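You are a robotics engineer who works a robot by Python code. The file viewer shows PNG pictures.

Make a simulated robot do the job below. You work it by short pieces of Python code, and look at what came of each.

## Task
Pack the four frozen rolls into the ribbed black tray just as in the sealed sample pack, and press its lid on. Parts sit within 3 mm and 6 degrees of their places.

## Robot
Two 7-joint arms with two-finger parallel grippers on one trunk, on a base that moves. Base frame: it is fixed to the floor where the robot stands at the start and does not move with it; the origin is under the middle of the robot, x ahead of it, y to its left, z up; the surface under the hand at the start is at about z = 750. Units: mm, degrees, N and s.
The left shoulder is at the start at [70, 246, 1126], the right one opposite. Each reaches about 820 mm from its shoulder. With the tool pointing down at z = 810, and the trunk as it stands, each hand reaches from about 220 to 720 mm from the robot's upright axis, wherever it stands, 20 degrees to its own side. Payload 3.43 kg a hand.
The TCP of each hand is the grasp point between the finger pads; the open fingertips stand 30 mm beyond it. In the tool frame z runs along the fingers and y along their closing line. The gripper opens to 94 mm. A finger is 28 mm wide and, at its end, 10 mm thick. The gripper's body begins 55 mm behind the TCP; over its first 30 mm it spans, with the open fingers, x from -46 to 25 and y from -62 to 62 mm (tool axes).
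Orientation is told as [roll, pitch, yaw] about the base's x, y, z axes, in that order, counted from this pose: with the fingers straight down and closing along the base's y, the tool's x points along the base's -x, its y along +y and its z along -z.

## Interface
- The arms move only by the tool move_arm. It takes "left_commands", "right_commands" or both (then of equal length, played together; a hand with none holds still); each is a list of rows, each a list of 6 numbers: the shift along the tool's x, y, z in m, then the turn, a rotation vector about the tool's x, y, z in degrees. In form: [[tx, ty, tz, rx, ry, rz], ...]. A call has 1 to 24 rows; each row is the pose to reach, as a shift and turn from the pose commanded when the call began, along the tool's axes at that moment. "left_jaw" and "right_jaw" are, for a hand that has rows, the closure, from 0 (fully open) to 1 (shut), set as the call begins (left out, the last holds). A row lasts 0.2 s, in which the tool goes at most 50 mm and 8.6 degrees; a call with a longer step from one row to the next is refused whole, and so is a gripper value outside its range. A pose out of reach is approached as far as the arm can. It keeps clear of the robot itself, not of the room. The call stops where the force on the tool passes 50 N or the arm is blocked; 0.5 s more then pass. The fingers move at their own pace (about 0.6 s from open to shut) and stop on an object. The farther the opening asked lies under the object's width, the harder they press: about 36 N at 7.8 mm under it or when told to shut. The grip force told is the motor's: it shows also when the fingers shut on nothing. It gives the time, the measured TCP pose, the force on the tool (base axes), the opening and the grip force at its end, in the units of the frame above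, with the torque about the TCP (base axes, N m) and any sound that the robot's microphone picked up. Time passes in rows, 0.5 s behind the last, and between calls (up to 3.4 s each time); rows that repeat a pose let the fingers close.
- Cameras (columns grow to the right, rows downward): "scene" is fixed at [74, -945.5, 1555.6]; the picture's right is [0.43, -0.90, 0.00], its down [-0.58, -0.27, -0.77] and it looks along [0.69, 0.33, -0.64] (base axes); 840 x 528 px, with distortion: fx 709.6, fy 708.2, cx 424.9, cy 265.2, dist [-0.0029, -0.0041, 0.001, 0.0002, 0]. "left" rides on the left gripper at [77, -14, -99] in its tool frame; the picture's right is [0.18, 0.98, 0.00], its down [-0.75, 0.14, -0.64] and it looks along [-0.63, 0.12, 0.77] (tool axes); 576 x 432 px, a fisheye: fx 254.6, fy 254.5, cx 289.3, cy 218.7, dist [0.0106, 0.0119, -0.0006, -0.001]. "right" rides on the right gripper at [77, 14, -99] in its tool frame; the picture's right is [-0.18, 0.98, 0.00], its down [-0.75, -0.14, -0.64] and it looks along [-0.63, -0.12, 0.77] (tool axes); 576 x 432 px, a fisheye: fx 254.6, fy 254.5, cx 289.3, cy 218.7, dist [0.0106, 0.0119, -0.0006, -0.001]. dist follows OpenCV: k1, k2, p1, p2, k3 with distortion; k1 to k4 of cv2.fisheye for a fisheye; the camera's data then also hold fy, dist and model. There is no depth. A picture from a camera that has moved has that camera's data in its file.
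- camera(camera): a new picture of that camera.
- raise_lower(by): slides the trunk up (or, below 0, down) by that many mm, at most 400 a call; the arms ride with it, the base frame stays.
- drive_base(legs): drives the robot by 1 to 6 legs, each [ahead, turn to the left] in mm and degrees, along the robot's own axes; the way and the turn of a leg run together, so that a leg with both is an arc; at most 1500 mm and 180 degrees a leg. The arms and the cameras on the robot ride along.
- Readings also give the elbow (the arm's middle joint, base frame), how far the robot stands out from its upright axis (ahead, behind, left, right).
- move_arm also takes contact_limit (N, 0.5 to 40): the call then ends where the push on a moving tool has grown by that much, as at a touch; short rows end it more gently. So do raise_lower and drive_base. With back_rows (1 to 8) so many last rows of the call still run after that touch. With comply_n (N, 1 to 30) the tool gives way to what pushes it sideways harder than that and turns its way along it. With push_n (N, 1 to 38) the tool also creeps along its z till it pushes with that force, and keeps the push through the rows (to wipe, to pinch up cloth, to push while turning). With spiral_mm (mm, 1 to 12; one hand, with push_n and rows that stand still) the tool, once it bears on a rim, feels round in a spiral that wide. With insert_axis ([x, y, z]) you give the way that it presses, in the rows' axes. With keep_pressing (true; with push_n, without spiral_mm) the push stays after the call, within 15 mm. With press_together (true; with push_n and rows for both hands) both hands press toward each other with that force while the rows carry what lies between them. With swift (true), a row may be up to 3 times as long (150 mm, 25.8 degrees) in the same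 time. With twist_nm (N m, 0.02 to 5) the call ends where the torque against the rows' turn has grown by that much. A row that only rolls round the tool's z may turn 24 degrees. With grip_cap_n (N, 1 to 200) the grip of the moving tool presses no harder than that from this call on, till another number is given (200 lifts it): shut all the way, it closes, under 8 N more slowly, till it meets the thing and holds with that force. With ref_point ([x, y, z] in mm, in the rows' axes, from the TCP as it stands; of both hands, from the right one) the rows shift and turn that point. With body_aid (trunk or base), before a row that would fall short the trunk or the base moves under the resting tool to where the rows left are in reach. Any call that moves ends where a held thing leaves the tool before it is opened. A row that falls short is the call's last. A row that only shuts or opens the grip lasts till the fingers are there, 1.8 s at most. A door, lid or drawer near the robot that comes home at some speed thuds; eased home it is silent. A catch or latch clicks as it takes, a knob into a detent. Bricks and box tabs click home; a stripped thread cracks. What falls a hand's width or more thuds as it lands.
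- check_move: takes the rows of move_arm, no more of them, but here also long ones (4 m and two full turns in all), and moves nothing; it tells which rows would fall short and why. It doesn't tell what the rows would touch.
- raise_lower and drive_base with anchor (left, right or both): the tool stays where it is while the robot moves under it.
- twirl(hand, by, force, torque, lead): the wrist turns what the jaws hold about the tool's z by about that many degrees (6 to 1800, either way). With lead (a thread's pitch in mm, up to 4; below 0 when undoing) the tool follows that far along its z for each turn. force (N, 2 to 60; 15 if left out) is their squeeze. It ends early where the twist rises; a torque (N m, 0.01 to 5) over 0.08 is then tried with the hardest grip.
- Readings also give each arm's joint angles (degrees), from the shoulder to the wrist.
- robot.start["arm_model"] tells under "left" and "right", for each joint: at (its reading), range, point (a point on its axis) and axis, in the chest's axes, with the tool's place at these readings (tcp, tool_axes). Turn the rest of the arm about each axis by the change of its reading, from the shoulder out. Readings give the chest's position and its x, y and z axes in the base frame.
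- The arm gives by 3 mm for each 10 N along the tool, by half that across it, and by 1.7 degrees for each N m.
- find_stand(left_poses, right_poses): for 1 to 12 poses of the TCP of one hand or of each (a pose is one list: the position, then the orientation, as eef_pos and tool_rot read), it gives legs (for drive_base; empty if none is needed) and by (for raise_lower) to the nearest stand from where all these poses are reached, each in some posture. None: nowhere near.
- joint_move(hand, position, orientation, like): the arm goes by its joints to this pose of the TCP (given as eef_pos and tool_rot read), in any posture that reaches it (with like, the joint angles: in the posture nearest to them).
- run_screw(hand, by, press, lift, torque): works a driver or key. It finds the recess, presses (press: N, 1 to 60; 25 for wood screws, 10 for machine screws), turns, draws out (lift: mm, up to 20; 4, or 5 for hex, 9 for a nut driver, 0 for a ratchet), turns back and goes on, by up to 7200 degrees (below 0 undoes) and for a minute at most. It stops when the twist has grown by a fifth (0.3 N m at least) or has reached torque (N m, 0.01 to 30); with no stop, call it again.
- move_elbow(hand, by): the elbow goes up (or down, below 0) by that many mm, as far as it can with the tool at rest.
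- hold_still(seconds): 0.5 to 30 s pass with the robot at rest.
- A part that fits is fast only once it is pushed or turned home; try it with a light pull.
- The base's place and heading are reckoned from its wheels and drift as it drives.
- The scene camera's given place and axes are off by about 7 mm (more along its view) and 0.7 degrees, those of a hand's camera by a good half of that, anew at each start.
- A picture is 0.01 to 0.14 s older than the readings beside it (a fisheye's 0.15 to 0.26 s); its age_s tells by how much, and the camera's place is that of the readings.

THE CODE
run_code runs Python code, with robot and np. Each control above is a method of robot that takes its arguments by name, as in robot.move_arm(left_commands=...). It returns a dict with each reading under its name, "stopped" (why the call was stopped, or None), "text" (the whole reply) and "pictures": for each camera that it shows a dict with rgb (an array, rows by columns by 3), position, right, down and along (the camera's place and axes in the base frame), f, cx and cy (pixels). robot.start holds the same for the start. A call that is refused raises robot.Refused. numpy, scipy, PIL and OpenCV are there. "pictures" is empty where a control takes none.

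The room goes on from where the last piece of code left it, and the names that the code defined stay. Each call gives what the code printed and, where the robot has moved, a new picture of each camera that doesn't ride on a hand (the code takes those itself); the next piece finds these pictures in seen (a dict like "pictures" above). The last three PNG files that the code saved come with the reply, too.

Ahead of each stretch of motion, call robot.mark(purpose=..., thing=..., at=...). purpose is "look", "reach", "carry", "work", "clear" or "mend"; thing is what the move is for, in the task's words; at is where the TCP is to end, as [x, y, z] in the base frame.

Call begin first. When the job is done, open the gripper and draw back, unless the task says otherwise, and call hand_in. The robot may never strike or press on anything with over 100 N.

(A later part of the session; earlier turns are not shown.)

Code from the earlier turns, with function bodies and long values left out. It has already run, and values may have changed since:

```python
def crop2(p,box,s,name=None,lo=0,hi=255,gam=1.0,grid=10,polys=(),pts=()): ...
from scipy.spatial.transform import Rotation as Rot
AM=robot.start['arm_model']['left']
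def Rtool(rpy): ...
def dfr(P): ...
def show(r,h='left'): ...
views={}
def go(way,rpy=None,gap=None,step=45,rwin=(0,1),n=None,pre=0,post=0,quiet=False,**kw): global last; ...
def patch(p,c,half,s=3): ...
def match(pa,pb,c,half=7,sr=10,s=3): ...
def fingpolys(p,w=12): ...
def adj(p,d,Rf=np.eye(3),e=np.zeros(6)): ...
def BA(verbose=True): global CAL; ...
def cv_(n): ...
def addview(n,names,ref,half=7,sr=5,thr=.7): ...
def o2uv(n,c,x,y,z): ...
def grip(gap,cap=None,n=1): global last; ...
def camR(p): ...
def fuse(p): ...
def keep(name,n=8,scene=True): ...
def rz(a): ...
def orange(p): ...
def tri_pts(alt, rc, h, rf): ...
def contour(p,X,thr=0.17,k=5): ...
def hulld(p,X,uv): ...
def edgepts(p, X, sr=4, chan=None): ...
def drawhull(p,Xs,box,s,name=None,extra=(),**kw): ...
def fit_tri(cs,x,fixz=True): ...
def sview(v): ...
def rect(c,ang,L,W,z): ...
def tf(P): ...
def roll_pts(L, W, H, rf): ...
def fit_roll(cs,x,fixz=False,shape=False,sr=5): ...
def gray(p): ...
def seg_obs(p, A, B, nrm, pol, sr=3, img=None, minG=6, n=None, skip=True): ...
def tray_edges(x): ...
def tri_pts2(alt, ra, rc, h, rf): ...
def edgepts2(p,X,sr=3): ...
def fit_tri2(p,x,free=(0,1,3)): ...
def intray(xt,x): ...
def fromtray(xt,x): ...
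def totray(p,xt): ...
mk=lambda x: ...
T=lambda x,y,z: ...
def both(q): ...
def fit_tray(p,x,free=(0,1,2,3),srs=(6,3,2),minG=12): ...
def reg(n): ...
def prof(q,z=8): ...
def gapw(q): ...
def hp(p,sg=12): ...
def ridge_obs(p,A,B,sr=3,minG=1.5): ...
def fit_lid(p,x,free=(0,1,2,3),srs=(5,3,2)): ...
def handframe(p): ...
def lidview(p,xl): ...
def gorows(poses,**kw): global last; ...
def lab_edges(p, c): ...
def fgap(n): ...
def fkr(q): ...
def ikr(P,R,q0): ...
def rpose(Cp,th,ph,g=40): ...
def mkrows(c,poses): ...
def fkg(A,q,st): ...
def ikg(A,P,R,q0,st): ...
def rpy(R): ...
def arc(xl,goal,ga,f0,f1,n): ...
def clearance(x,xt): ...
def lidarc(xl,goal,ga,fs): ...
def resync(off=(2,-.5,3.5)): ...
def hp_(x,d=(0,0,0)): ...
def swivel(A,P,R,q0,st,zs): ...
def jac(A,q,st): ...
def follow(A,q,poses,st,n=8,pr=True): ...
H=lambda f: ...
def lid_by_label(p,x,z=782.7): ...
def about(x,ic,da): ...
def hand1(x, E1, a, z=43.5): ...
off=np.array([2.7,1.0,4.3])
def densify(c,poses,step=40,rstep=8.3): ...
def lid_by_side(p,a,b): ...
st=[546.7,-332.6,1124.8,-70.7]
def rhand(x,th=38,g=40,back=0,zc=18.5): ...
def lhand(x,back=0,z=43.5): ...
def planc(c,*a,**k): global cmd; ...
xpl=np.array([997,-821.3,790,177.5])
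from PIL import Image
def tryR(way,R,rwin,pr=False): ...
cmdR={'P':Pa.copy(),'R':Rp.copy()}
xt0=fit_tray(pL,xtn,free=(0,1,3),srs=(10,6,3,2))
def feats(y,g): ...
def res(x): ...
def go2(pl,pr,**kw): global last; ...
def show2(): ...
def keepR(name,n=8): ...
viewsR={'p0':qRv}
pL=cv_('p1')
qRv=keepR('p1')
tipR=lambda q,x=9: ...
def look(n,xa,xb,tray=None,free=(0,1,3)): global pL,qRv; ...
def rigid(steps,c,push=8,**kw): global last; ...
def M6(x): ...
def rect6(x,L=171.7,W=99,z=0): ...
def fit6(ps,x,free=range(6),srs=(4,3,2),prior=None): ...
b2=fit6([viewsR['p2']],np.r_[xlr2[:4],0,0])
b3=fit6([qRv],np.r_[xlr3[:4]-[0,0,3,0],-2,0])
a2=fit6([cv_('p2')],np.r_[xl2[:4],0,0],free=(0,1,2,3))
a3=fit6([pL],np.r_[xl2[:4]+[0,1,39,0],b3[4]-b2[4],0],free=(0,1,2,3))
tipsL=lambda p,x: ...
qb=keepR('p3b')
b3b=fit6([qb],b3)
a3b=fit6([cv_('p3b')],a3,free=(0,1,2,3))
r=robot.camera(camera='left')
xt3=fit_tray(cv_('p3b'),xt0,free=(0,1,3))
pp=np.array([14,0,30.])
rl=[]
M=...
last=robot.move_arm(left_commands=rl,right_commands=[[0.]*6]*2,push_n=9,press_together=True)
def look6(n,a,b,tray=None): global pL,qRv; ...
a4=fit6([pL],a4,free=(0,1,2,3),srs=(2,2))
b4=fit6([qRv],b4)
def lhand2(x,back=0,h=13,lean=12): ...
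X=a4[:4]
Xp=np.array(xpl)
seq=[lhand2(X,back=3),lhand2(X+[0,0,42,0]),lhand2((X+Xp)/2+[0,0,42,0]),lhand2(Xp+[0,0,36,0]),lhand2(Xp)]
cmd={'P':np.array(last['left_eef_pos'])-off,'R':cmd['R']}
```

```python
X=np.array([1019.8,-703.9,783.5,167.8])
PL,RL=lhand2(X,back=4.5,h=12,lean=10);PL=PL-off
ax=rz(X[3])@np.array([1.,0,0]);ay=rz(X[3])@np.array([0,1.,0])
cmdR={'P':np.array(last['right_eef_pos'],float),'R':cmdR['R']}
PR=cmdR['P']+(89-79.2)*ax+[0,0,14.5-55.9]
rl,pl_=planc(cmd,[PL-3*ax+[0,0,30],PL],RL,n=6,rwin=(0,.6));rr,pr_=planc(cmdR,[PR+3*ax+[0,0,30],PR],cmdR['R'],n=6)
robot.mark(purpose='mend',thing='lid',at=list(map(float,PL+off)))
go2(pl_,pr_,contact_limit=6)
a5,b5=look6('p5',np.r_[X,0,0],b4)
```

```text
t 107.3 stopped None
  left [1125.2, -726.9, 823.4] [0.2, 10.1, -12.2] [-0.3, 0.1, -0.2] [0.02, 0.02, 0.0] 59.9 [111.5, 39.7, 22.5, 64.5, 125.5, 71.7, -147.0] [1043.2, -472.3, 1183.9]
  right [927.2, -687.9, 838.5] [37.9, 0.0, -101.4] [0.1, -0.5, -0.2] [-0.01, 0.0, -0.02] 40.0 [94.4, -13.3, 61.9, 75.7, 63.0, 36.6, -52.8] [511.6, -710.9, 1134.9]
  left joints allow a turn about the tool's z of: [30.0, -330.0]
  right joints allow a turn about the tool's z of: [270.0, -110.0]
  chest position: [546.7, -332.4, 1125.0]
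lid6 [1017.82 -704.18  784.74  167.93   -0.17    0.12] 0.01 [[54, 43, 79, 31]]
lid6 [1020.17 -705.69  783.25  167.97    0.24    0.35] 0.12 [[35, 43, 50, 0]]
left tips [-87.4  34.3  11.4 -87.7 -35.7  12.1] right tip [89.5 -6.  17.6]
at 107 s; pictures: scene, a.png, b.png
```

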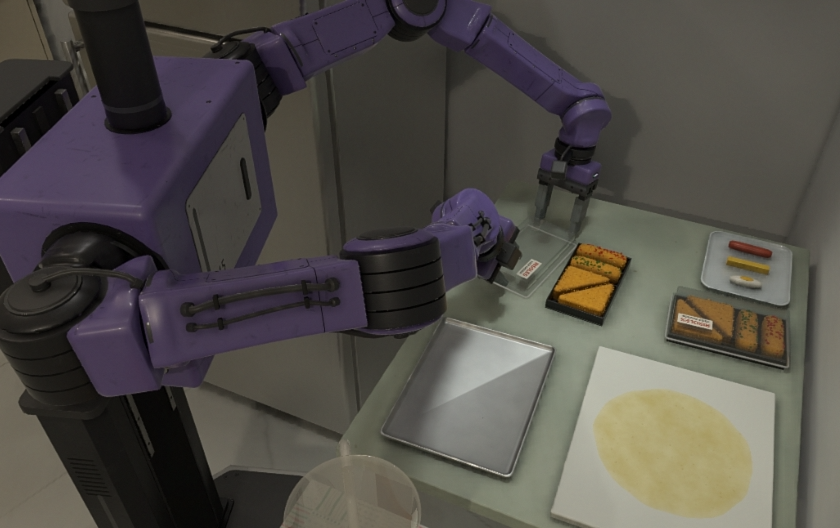

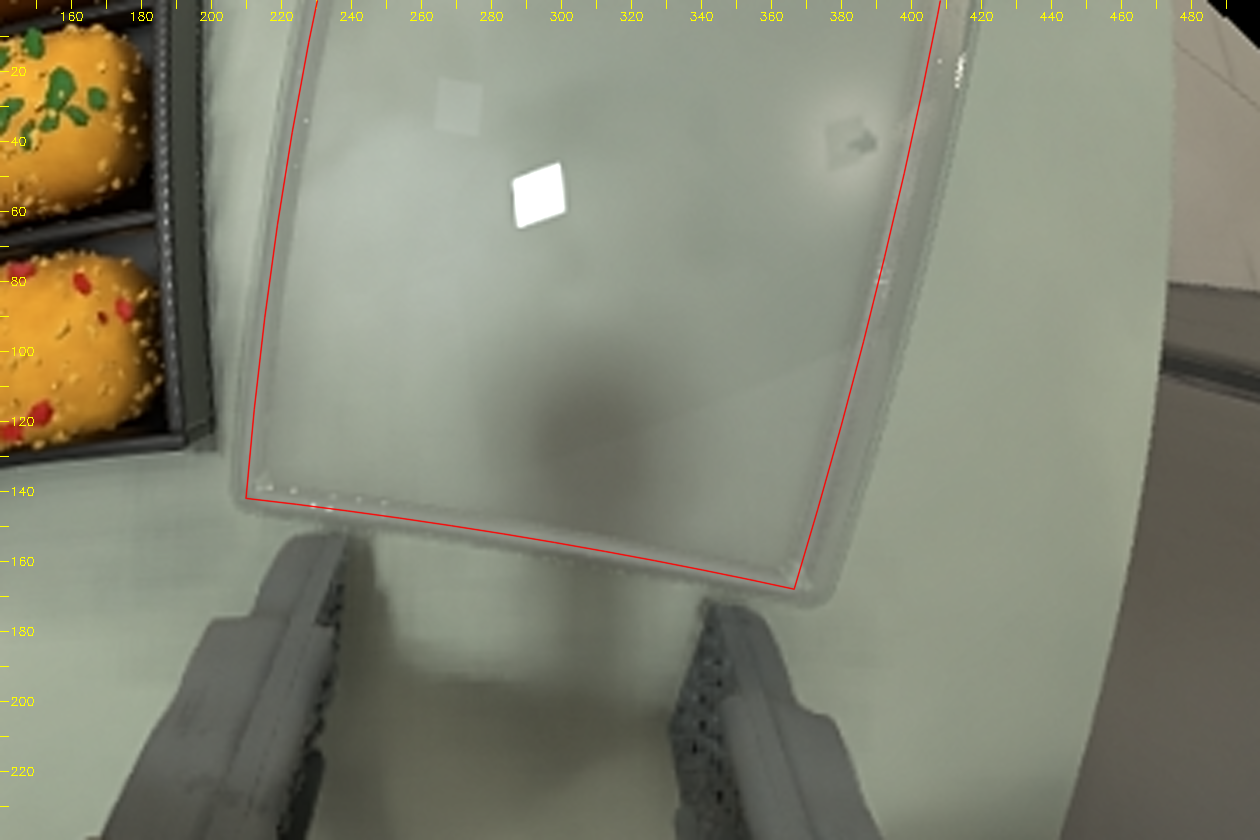

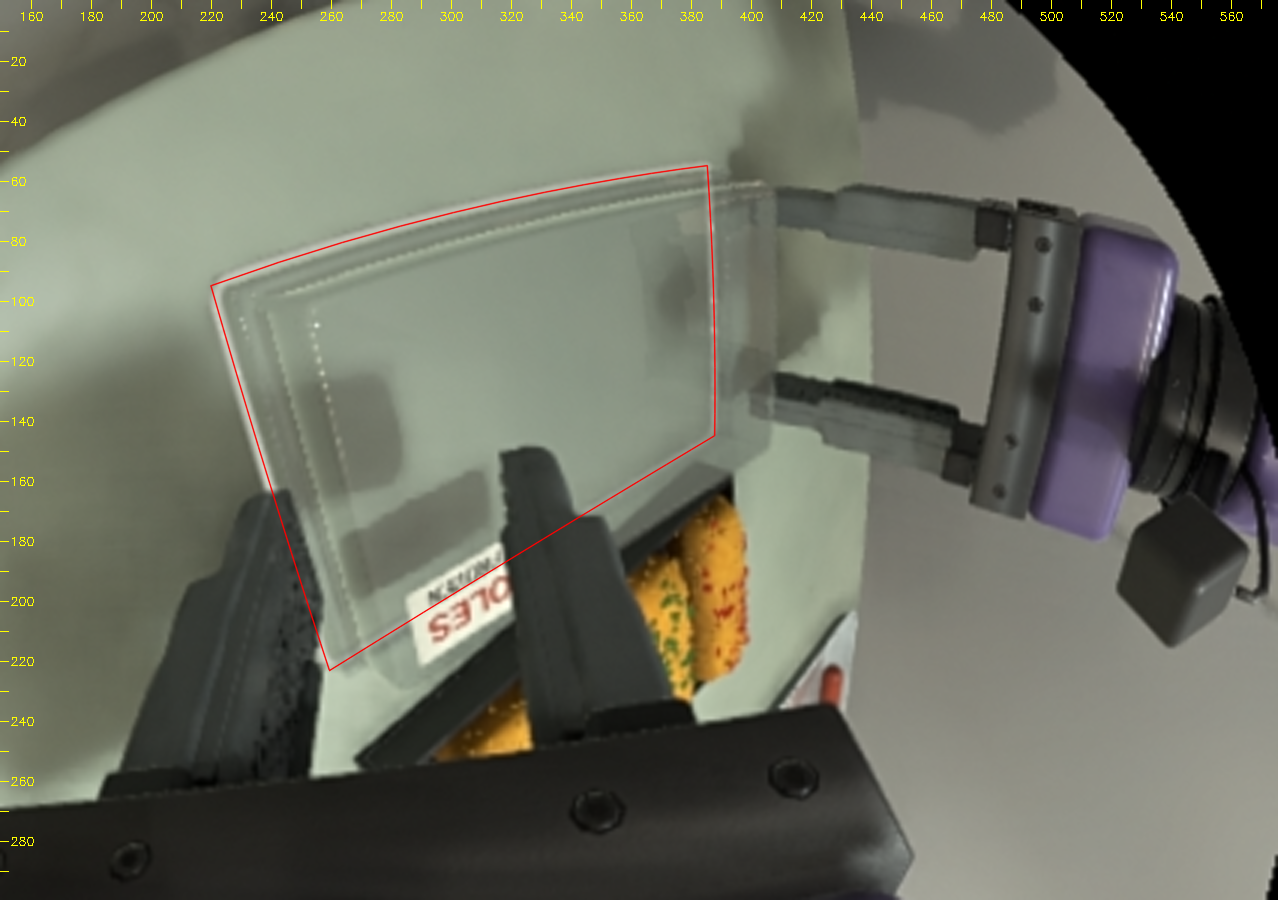

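```python
PL=cmd['P']+3.5*ax+0.5*ay;PR=cmdR['P']-7*ax+1.5*ay+[0,0,-2.5]
robot.mark(purpose='mend',thing='lid',at=list(map(float,PL+off)))
fr=[.4,.8,1]
go2([(cmd['P']+(PL-cmd['P'])*f,cmd['R']) for f in fr],[(cmdR['P']+(PR-cmdR['P'])*f,cmdR['R']) for f in fr],contact_limit=10)
last=robot.move_arm(left_commands=[[0.]*6]*3,right_commands=[[0.]*6]*3,push_n=12,press_together=True);show2()
a6,b6=look6('p6',a5,b5)
if np.linalg.norm(last['left_wrist_force'])>7:
    robot.mark(purpose='carry',thing='lid',at=[1100.,-825.,830.])
    rigid([([0,0,z],0) for z in(2,5,9,12)],a6,push=12)
    a7,b7=look6('p7',a6+[0,0,11,0,0,0],b6+[0,0,11,0,0,0])
```

```text
t 108.2 stopped None
  left [1123.0, -727.9, 822.7] [0.2, 10.0, -12.2] [0.9, 0.0, 0.0] [-0.02, -0.01, 0.02] 59.9 [111.8, 39.7, 22.5, 65.0, 125.4, 71.4, -146.4] [1040.0, -472.3, 1185.0]
  right [933.3, -692.5, 835.9] [37.9, 0.0, -101.4] [0.9, -0.7, 0.3] [0.01, -0.03, 0.0] 40.0 [93.5, -14.2, 62.0, 73.2, 64.7, 36.4, -55.0] [517.2, -708.9, 1129.1]
  left joints allow a turn about the tool's z of: [30.0, -330.0]
  right joints allow a turn about the tool's z of: [270.0, -120.0]
  chest position: [546.8, -332.5, 1125.0]
t 109.2 stopped None
  left [1121.8, -727.7, 824.9] [0.1, 9.2, -12.1] [11.4, -2.7, 0.5] [-0.08, -0.3, 0.07] 59.9 [112.7, 39.9, 22.1, 66.3, 124.7, 70.3, -145.0] [1039.0, -471.6, 1188.5]
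  right [934.8, -692.2, 835.6] [37.0, 0.1, -101.6] [-11.6, 2.4, 2.1] [0.11, 0.41, -0.07] 41.1 [93.3, -15.0, 62.1, 71.7, 66.6, 37.3, -57.2] [516.2, -702.5, 1127.7]
  left_mean force: [7.66, -1.61, 0.45]
  right_mean force: [-7.66, 1.19, 1.71]
  left joints allow a turn about the tool's z of: [30.0, -330.0]
  right joints allow a turn about the tool's z of: [270.0, -120.0]
  chest position: [546.4, -332.4, 1125.0]
lid6 [1018.45 -702.29  784.22  167.74   -0.47   -0.16] 0.01 [[57, 43, 79, 29]]
lid6 [1021.9  -706.41  782.77  167.92   -0.06    0.07] 0.12 [[36, 43, 52, 0]]
left tips [-83.4  34.7  14.2 -83.4 -35.3  14.4] right tip [82.  -1.2 14.7]
t 110.5 stopped None
  left [1120.6, -727.5, 836.4] [0.1, 9.2, -12.1] [11.7, -3.4, 1.1] [-0.03, -0.32, 0.1] 59.9 [114.6, 40.2, 21.8, 67.4, 124.0, 71.4, -144.7] [1043.1, -467.3, 1196.4]
  right [935.0, -692.4, 845.2] [36.9, 0.0, -101.6] [-10.8, 2.7, -1.1] [0.09, 0.4, -0.06] 41.2 [94.6, -14.7, 62.9, 72.6, 67.6, 38.2, -57.9] [517.6, -704.7, 1135.8]
  left joints allow a turn about the tool's z of: [30.0, -330.0]
  right joints allow a turn about the tool's z of: [270.0, -120.0]
  chest position: [546.6, -332.5, 1125.0]
lid6 [1018.97 -702.12  792.84  168.12   -0.69    1.95] 0.1 [[38, 20, 79, 26]]
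lid6 [1019.18 -705.72  793.56  167.12   -0.28    2.18] 0.25 [[36, 43, 52, 0]]
left tips [-86.6  34.8  14.2 -85.6 -35.1  17. ] right tip [82.4 -0.7 15.4]
at 110 s; pictures: scene, a.png, b.png
```

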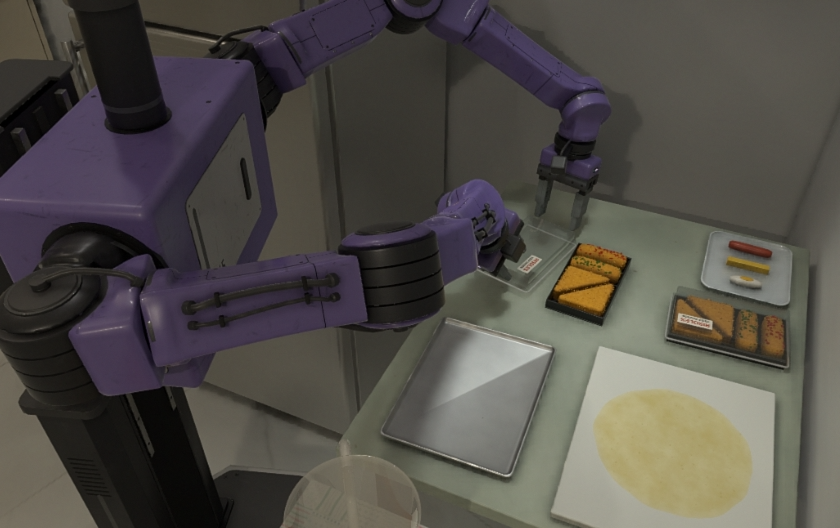

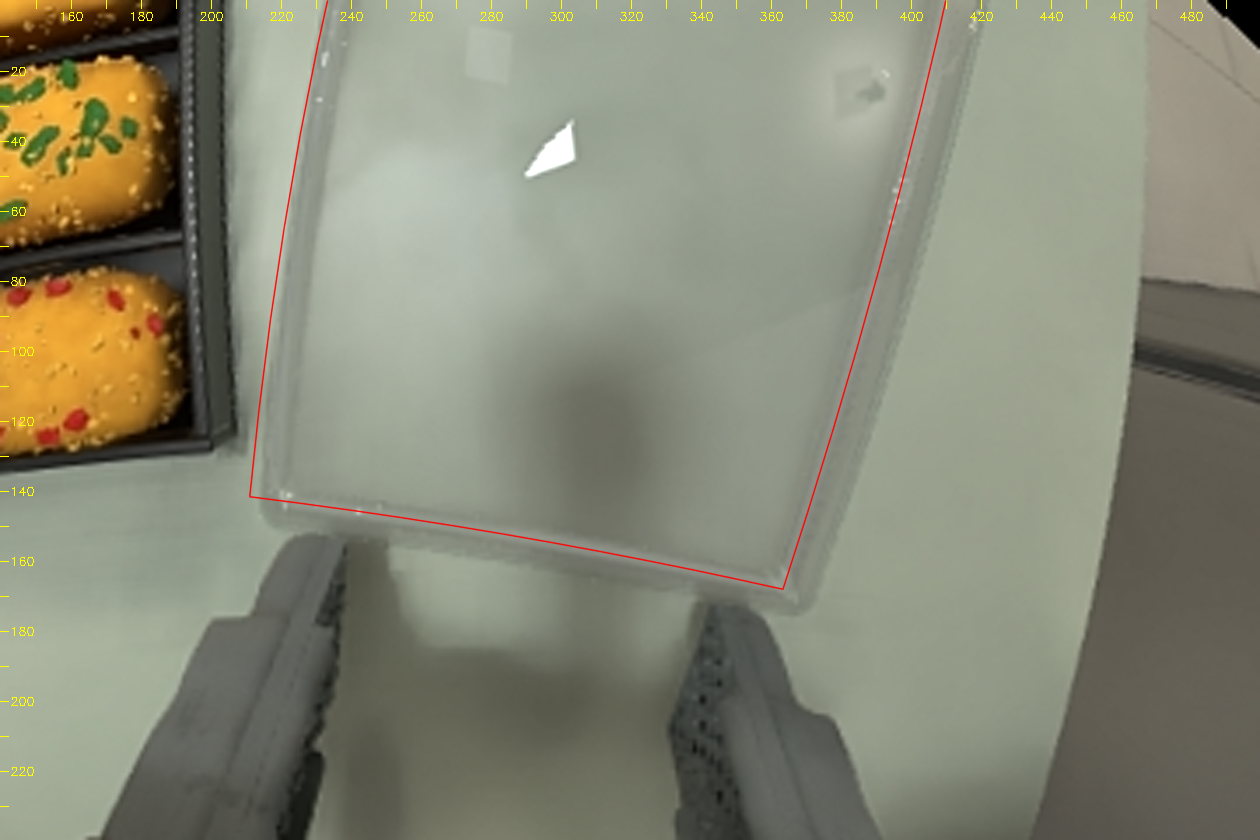

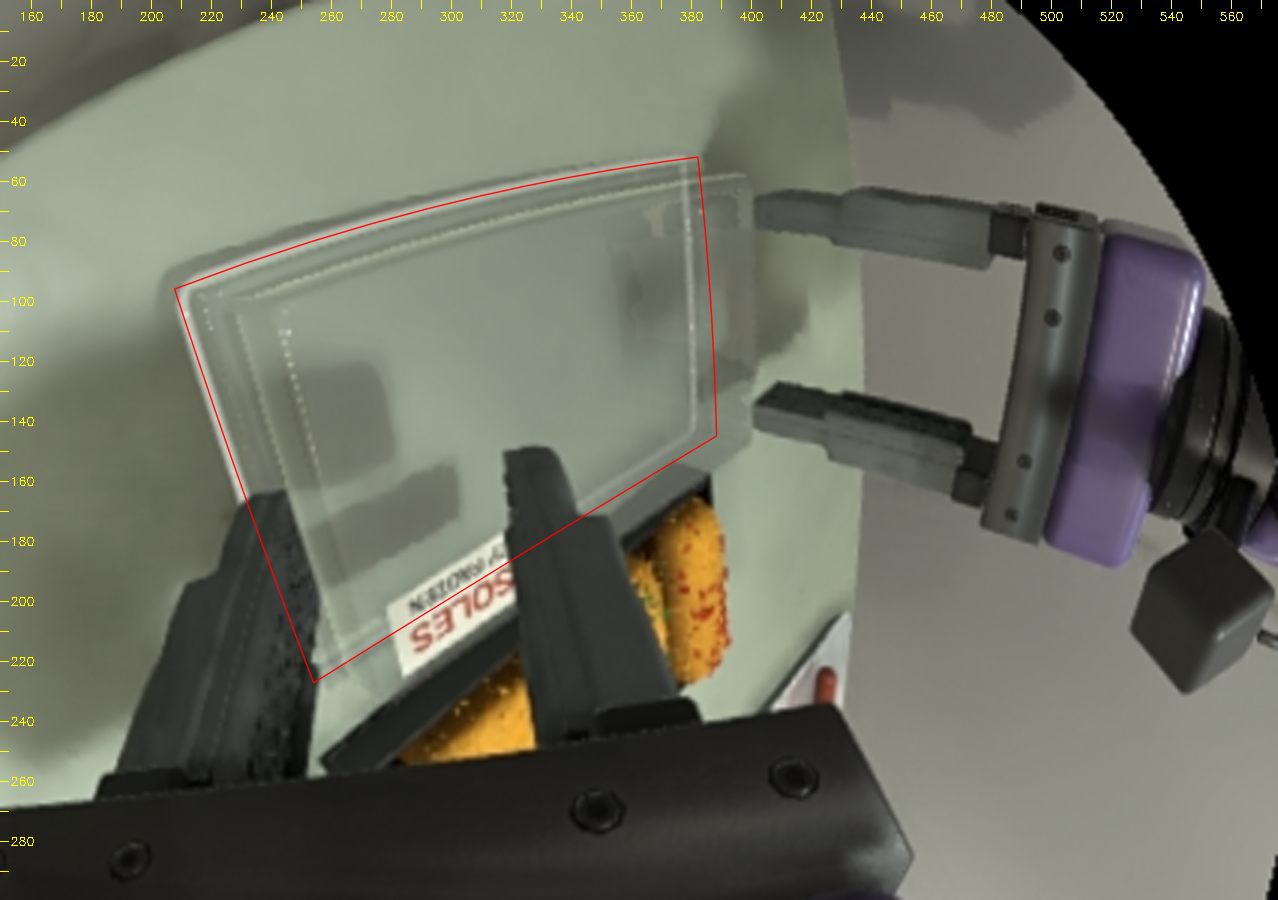

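```python
b7=fit6([qRv],b6+[0,0,5,0,-2.4,0]);a7=fit6([pL],np.r_[a6[:4]+[-1.5,1,6,0],b7[4:6]-b2[4:6]],free=(0,1,2,3))
print(tipsL(cv_('p6'),a6),tipsL(pL,a7),(tipR(viewsR['p6'])-b6[:3])@M6(b6),(tipR(qRv)-b7[:3])@M6(b7),rect6(a6)[:,2],rect6(a7)[:,2],rect6(b6)[:,2],rect6(b7)[:,2],sep='\n')
A=np.hstack([crop2(viewsR[n],(360,40,440,175),6,hi=220,polys=[rect6(b)]) for n,b in(('p6',b6),('p7',b7),('p3',b3))]);Image.fromarray(A).save('/tmp/a.png')
A=np.vstack([crop2(cv_(n),(195,115,400,195),6,hi=180,lo=40,polys=[rect6(b)]) for n,b in(('p6',a6),('p7',a7))]);Image.fromarray(A).save('/tmp/b.png')
A=np.hstack([crop2(sview(views[n]['scene']),(470,185,600,305),6,hi=200) for n in('p6','p7')]);Image.fromarray(A).save('/tmp/c.png')
```

```text
lid6 [1017.75 -701.95  790.29  167.74   -3.67   -0.26] 0.01 [[44, 43, 79, 28]]
lid6 [1021.67 -705.47  790.03  168.02   -3.26   -0.03] 0.12 [[19, 43, 53, 0]]
[[-83.4  34.7  14.2]
 [-83.4 -35.3  14.4]]
[[-82.5  36.4  23.4]
 [-82.6 -33.6  23.5]]
[82.  -1.2 14.7]
[82.  -0.9 13.7]
[782.9 782.7 782.6 782.8]
[794.9 785.1 785.2 794.9]
[784.8 783.4 783.7 785.1]
[795.6 784.6 785.  796. ]
at 110 s; pictures: a.png, b.png, c.png
```

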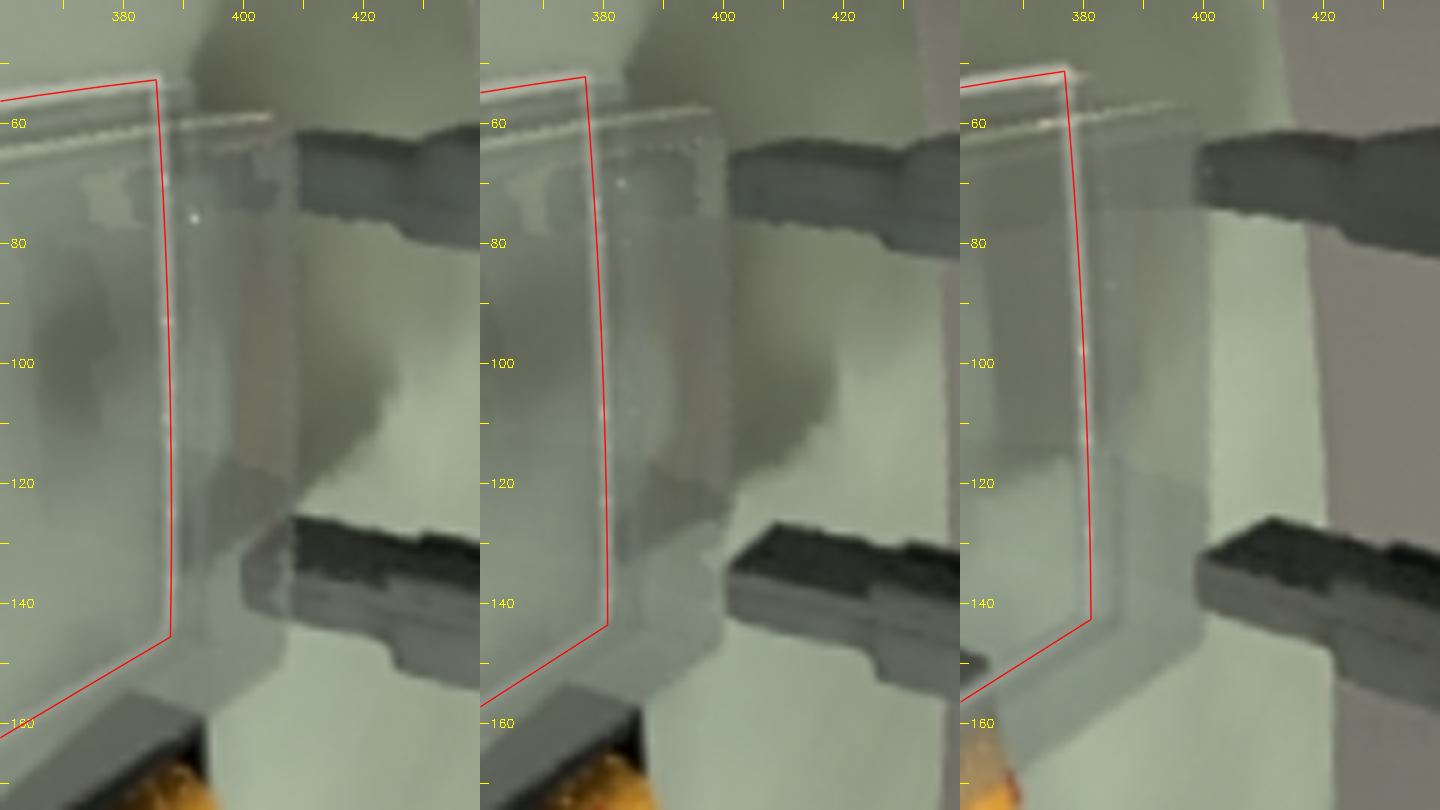

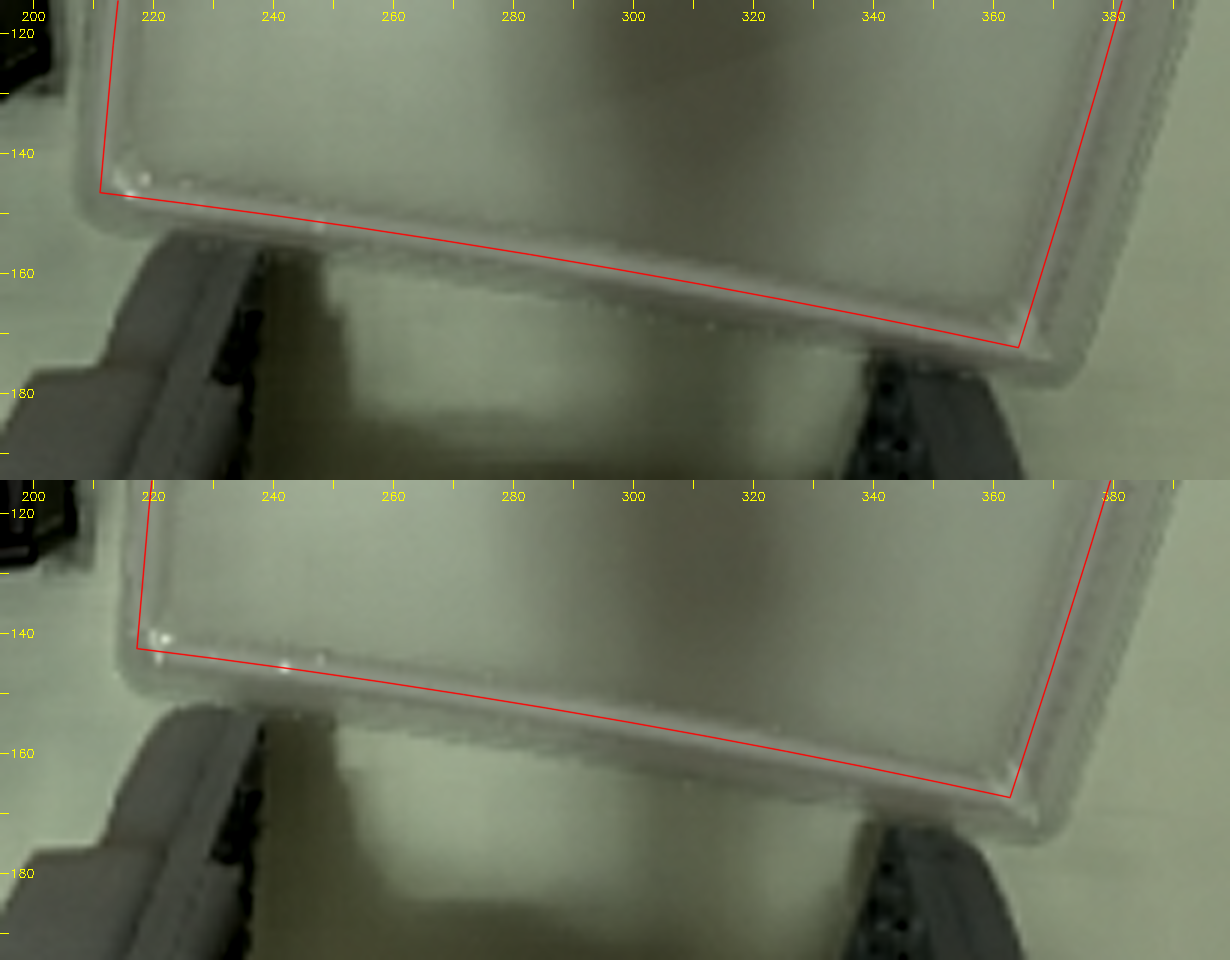

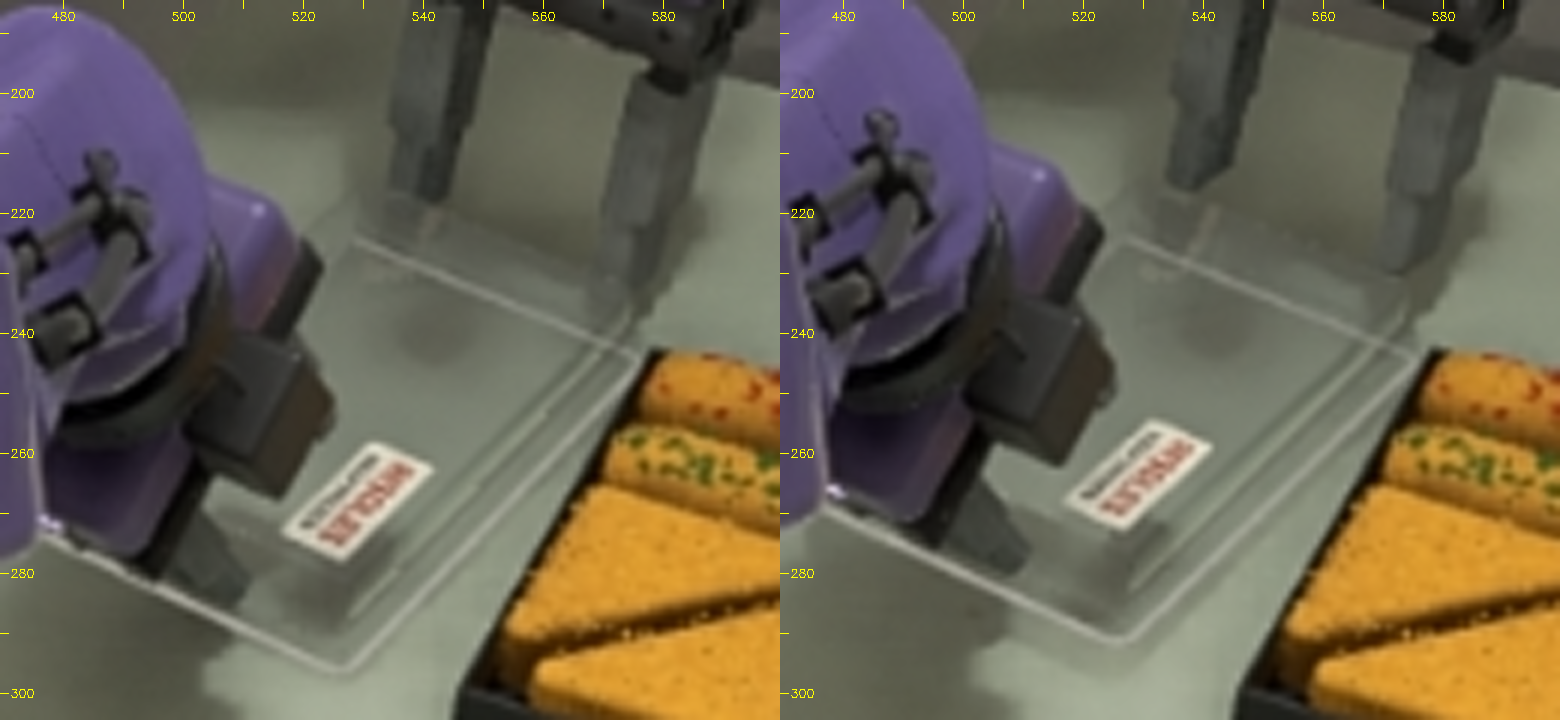

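```python
def lpad(x,th=14,g=94,back=0,zc=14):
    return rhand(np.r_[x[:3],x[3]+180],th=th,g=g,back=back,zc=zc)
X=np.array([1021.5,-706.,783.,167.9])
PL,RL=lpad(X,back=5);print(PL,RL,rpy(RL),Rot.from_matrix(cmd['R'].T@RL).as_rotvec(degrees=True))
cmd={'P':np.array(last['left_eef_pos'])-off,'R':cmd['R']}
def lowest(P,R,g=94):
    c=np.array([[sx*14,sy*yy,30] for sx in(-1,1) for sy in(-1,1) for yy in(g/2,g/2+10)])@R.T+P
    return c
ax=rz(X[3])@np.array([1.,0,0]);ay=rz(X[3])@np.array([0,1.,0])
P0=cmd['P']-7*ax
cm0={'P':P0,'R':cmd['R']}
rl,pl_=planc(cm0,[P0+[0,0,26],PL-off+[0,0,28],PL-off],RL,rwin=(.08,.82))
for P,R in pl_:
    c=(lowest(P+off,R)-X[:3])@rz(X[3]);ins=c[:,0]>-86.5
    print(P+off,'lowest over lid',c[ins,2].min().round(1) if ins.any() else None,'lowest',c[:,2].min().round(1))
q=follow(AM,last['left_joint angles'],[(P+off,R) for P,R in pl_],st,pr=False)
seq=[lpad(X),lpad(X+[0,0,42,0]),lpad((X+Xp)/2+[0,0,42,0]),lpad(Xp+[0,0,36,0]),lpad(Xp)]
follow(AM,q,seq,st)
print(robot.check_move(left_commands=mkrows(cmd,pl_+seq))['text'])
```

```text
[1071.  -716.6  837.5] [[-0.2 -0.9 -0.2]
 [-1.   0.2  0.1]
 [ 0.   0.2 -1. ]] [14.   0.  77.9] [ -3.1   3.2 -90.1]
[1127.4 -729.   839.3] lowest over lid None lowest 24.3
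[1127.4 -729.   845.1] lowest over lid 36.1 lowest 28.7
[1126.5 -728.8  852.2] lowest over lid 44.7 lowest 34.2
[1122.6 -727.9  858.1] lowest over lid 52.0 lowest 38.5
[1116.3 -726.5  861.2] lowest over lid 51.8 lowest 40.2
[1109.4 -725.   862.9] lowest over lid 54.9 lowest 40.5
[1102.4 -723.5  863.7] lowest over lid 57.2 lowest 40.2
[1095.3 -721.9  864.1] lowest over lid 58.9 lowest 39.7
[1088.3 -720.4  863.9] lowest over lid 60.0 lowest 38.7
[1081.3 -718.9  862.7] lowest over lid 60.0 lowest 37.1
[1075.  -717.5  859.6] lowest over lid 57.8 lowest 33.7
[1071.7 -716.8  853.4] lowest over lid 52.4 lowest 27.4
[1071.  -716.6  846.2] lowest over lid 45.4 lowest 20.3
[1071.  -716.6  840.4] lowest over lid 39.6 lowest 14.5
[1071.  -716.6  837.5] lowest over lid 36.7 lowest 11.6
   [1066.1 -715.6  837.5] [122.   32.9  10.5  78.4 141.1  64.7 -55.3] [1020.9 -478.  1230.3] 0.0
   [1066.1 -715.6  879.5] [128.4  32.7   8.8  80.5 139.9  69.1 -55.9] [1016.4 -465.7 1254.6] 0.0
   [1054.5 -769.5  883. ] [120.8  26.8  13.4  68.6 143.1  73.7 -52.6] [ 998.9 -502.1 1234. ] 0.0
   [1042.6 -823.3  880.5] [111.4  19.9  16.5  52.5 145.4  80.2 -50.3] [ 976.2 -538.6 1198.6] 0.0
   [1042.6 -823.3  844.5] [106.4  19.6  17.4  49.9 146.4  77.4 -50.3] [ 976.5 -544.9 1175.4] 0.0
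every row is in reach
at 110 s; pictures: scene
```

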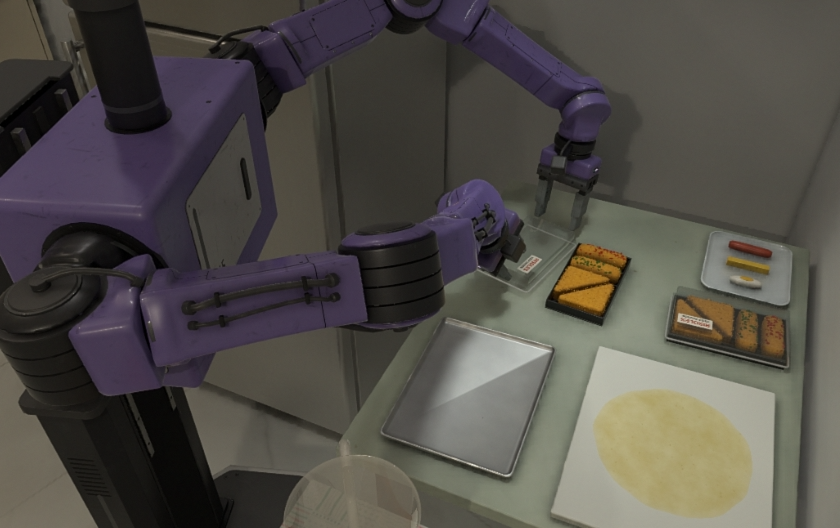

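```python
PL,RL=lpad(X,back=6,zc=14.5)
robot.mark(purpose='mend',thing='lid',at=list(map(float,PL)))
cmd['P']=np.array(last['left_eef_pos'])-off+3*ax;cmdR['P']=np.array(last['right_eef_pos'])-3*ax
L0=cmd['P'].copy();R0=cmdR['P'].copy()
head=[(L0+[0,0,-1],cmd['R']),(L0+[0,0,-2],cmd['R']),(L0+[0,0,-2]-3*ax,cmd['R']),(L0-8*ax,cmd['R'])]
cm0={'P':head[-1][0],'R':cmd['R']}
rl,pl_=planc(cm0,[cm0['P']+[0,0,26],PL-off+[0,0,28],PL-off],RL,rwin=(.08,.82))
pl_=head+pl_
pr_=[(R0+d,cmdR['R']) for d in([0,0,-6],[0,0,-11.5],3*ax+[0,0,-12],8*ax+[0,0,-12],8*ax-7*ay+[0,0,-11])];pr_+=[pr_[-1]]*(len(pl_)-len(pr_))
ck=robot.check_move(left_commands=mkrows(cmd,pl_),right_commands=mkrows(cmdR,pr_))['text'];print(len(pl_),ck);assert 'every row' in ck
go2(pl_[:4],pr_[:4])
if last['stopped'] is None: go2(pl_[4:],pr_[4:],left_jaw=0)
tipL=lambda q,x=0:q['P']+q['R']@np.array([x,-47,30])
def look7(n,a,b,box=(100,0,520,240)):
    global pL,qRv
    keep(n);pL=cv_(n);qRv=keepR(n)
    b=fit6([qRv],b,srs=(6,4,3,2));a=fit6([pL],a,free=(0,1,3),srs=(6,4));a=fit6([pL],a,srs=(3,2))
    print('left tip',(tipL(pL)-a[:3])@M6(a),'right tip',(tipR(qRv,0)-b[:3])@M6(b))
    crop2(pL,box,3.2,'/tmp/a.png',hi=200,polys=[rect6(a)])
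    crop2(qRv,(150,0,576,300),3,'/tmp/b.png',hi=220,polys=[rect6(b)])
    return a,b
a8,b8=look7('p8',a6,b6)
```

```text
19 every row is in reach
t 111.7 stopped None
  left [1125.5, -728.2, 833.6] [0.2, 10.1, -12.1] [-0.8, -0.1, 0.3] [0.01, 0.01, 0.0] 59.9 [113.1, 40.0, 22.5, 65.0, 124.5, 73.2, -146.9] [1041.6, -469.3, 1191.3]
  right [931.4, -691.6, 835.6] [37.9, 0.2, -101.4] [-0.3, -0.3, -0.9] [0.03, 0.0, 0.0] 39.7 [93.7, -14.0, 61.8, 73.8, 64.2, 36.4, -54.4] [517.2, -707.0, 1128.0]
  left joints allow a turn about the tool's z of: [30.0, -330.0]
  right joints allow a turn about the tool's z of: [270.0, -120.0]
  chest position: [546.7, -332.5, 1125.0]
t 115.0 stopped None
  left [1071.3, -714.4, 837.1] [14.1, -0.3, 77.9] [-1.0, -0.3, 0.3] [0.03, 0.01, -0.04] 93.5 [121.2, 33.9, 11.1, 76.8, 139.7, 66.2, -56.0] [1024.3, -477.4, 1227.5]
  right [931.4, -684.8, 836.2] [37.9, 0.2, -101.4] [-0.2, -1.1, 0.4] [-0.03, -0.01, 0.02] 39.7 [93.9, -14.6, 61.9, 74.1, 63.4, 36.8, -53.2] [517.4, -706.0, 1129.1]
  left joints allow a turn about the tool's z of: [120.0, -240.0]
  right joints allow a turn about the tool's z of: [270.0, -100.0]
  chest position: [546.6, -332.5, 1124.5]
Traceback (most recent call last):
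  File "code96", line 22, in <module>
    a8,b8=look7('p8',a6,b6)
          ~~~~~^^^^^^^^^^^^
  File "code96", line 16, in look7
    keep(n);pL=cv_(n);qRv=keepR(n)
    ~~~~^^^
  File "code23", line 14, in keep
    p=_keep(name,n);fuse(p)
                    ~~~~^^^
  File "code23", line 7, in fuse
    Rc=Rot.from_matrix([camR(p)@MR.T,p['R']]).mean().as_matrix()
       ~~~~~~~~~~~~~~~^^^^^^^^^^^^^^^^^^^^^^^
ValueError: setting an array element with a sequence. The requested array has an inhomogeneous shape after 2 dimensions. The detected shape was (2, 3) + inhomogeneous part.
at 115 s; pictures: scene
```

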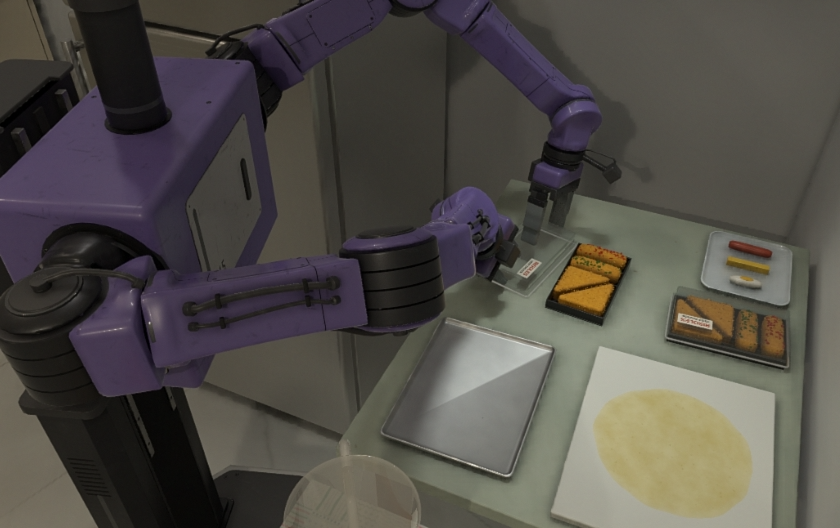

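```python
R0=np.diag([-1.,1,-1])
print(np.abs(Rtool(last['left_tool_rot'])-cmd['R']).max())
a8,b8=look7('p8',a6,b6)
```

```text
0.005320301879201662
lid6 [1018.04 -702.18  783.99  167.89   -0.28   -0.14] 0.01 [[21, 35, 79, 28]]
lid6 [1022.   -705.95  782.77  167.92   -0.06    0.07] 0.15 [[79, 43, 52, 41]]
lid6 [1022.   -705.72  781.91  167.93   -0.03    0.14] 0.01 [[79, 43, 54, 36]]
left tip [-89.2  -0.8  14.8] right tip [85.8  1.  15.8]
at 115 s; pictures: a.png, b.png
```

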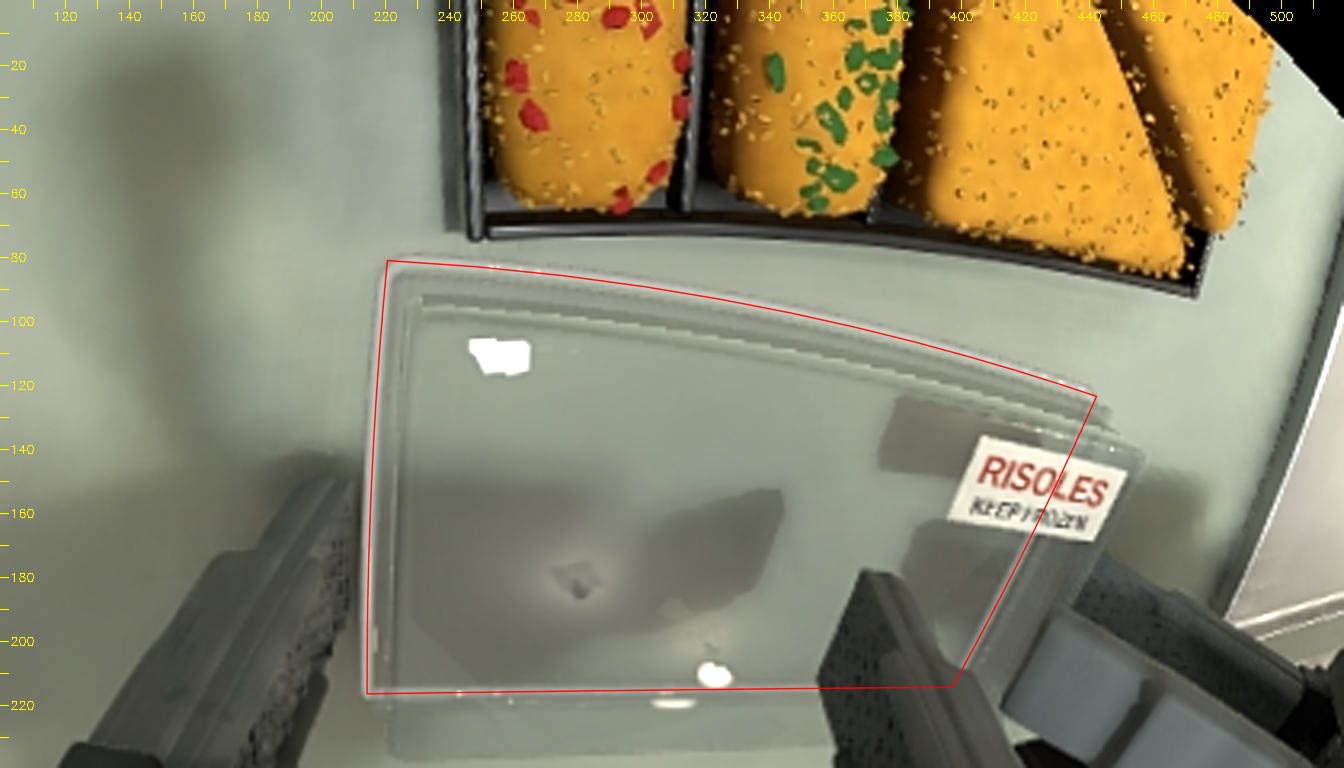

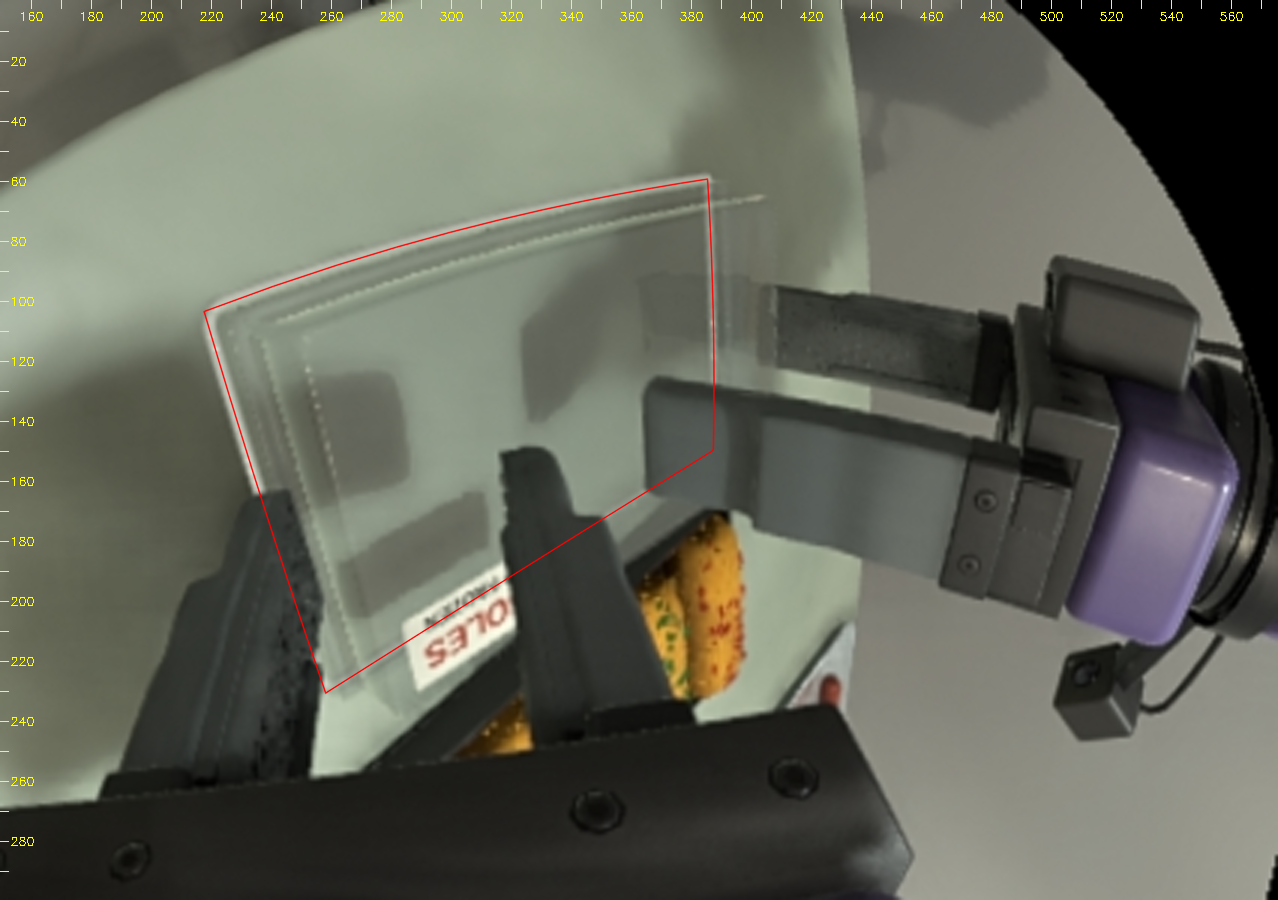

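```python
PL=cmd['P']+6*ax+0.5*ay;PR=cmdR['P']-3*ax-0.5*ay+[0,0,-.5]
robot.mark(purpose='mend',thing='lid',at=list(map(float,PL+off)))
fr=[.4,.8,1]
go2([(cmd['P']+(PL-cmd['P'])*f,cmd['R']) for f in fr],[(cmdR['P']+(PR-cmdR['P'])*f,cmdR['R']) for f in fr],contact_limit=10)
last=robot.move_arm(left_commands=[[0.]*6]*3,right_commands=[[0.]*6]*3,push_n=11,press_together=True);show2()
a9,b9=look7('p9',a8,b8)
if np.linalg.norm(last['left_wrist_force'])>7:
    robot.mark(purpose='carry',thing='lid',at=[1043.,-823.,845.])
    rigid([([0,0,z],0) for z in(2,5,9,12)],a9,push=11)
    a10,b10=look7('p10',a9+[0,0,11,0,0,0],b9+[0,0,10,0,0,0])
```

```text
t 116.0 stopped None
  left [1065.6, -715.8, 837.9] [13.9, -0.3, 77.8] [0.7, -0.1, 0.0] [-0.02, -0.06, 0.01] 93.6 [122.0, 33.8, 11.0, 78.3, 139.6, 65.3, -54.9] [1020.8, -475.3, 1226.6]
  right [936.2, -684.2, 835.4] [37.8, 0.0, -101.5] [-1.3, -0.1, 0.2] [-0.05, 0.1, 0.01] 40.1 [93.7, -15.1, 62.0, 73.5, 63.8, 36.9, -53.5] [520.6, -701.9, 1129.5]
  left joints allow a turn about the tool's z of: [120.0, -240.0]
  right joints allow a turn about the tool's z of: [270.0, -100.0]
  chest position: [546.6, -332.5, 1124.5]
t 116.8 stopped None
  left [1064.7, -716.3, 837.7] [13.4, -0.3, 77.9] [9.1, -2.0, -0.8] [-0.07, -0.33, 0.0] 94.0 [122.4, 33.6, 10.8, 79.0, 139.3, 64.4, -54.0] [1021.1, -479.5, 1231.7]
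  right [936.4, -685.2, 835.8] [37.4, 0.0, -101.6] [-9.8, 1.1, 2.0] [0.02, 0.33, -0.06] 40.7 [93.6, -15.5, 62.0, 72.6, 65.0, 37.4, -54.9] [525.5, -700.7, 1129.2]
  left_mean force: [5.65, -0.98, -0.11]
  right_mean force: [-5.54, 0.89, 0.93]
  left joints allow a turn about the tool's z of: [130.0, -240.0]
  right joints allow a turn about the tool's z of: [270.0, -110.0]
  chest position: [546.5, -332.4, 1124.5]
lid6 [1017.78 -703.22  785.2   167.73   -0.2     0.06] 0.01 [[14, 37, 79, 21]]
lid6 [1021.92 -707.11  781.91  168.13   -0.03    0.14] 0.31 [[79, 28, 58, 39]]
lid6 [1021.85 -707.48  783.65  168.05    0.24    0.12] 0.02 [[79, 29, 56, 33]]
left tip [-83.6  -0.3  13.9] right tip [81.1 -0.3 14.3]
t 118.1 stopped None
  left [1064.6, -714.2, 850.2] [13.1, -0.2, 77.7] [10.2, -1.5, -0.7] [-0.1, -0.42, 0.01] 94.0 [124.6, 33.8, 10.3, 80.2, 138.6, 65.1, -53.5] [1019.2, -469.8, 1238.4]
  right [937.4, -683.9, 846.2] [37.0, 0.0, -101.5] [-10.7, 2.3, 0.3] [0.09, 0.34, -0.06] 41.3 [95.0, -15.3, 63.0, 73.3, 66.4, 38.6, -56.1] [519.3, -705.7, 1135.8]
  left joints allow a turn about the tool's z of: [130.0, -240.0]
  right joints allow a turn about the tool's z of: [270.0, -120.0]
  chest position: [546.6, -332.4, 1124.5]
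lid6 [1019.57 -701.57  795.21  167.63    0.23   -0.04] 0.0 [[14, 38, 79, 23]]
lid6 [1022.21 -705.49  794.65  167.79    0.24    0.12] 0.25 [[79, 28, 59, 36]]
lid6 [1022.17 -705.93  796.26  167.66    0.64    0.56] 0.11 [[79, 28, 57, 32]]
left tip [-83.4  -0.5  12.9] right tip [81.9  0.3 15.3]
at 118 s; pictures: scene, a.png, b.png
```

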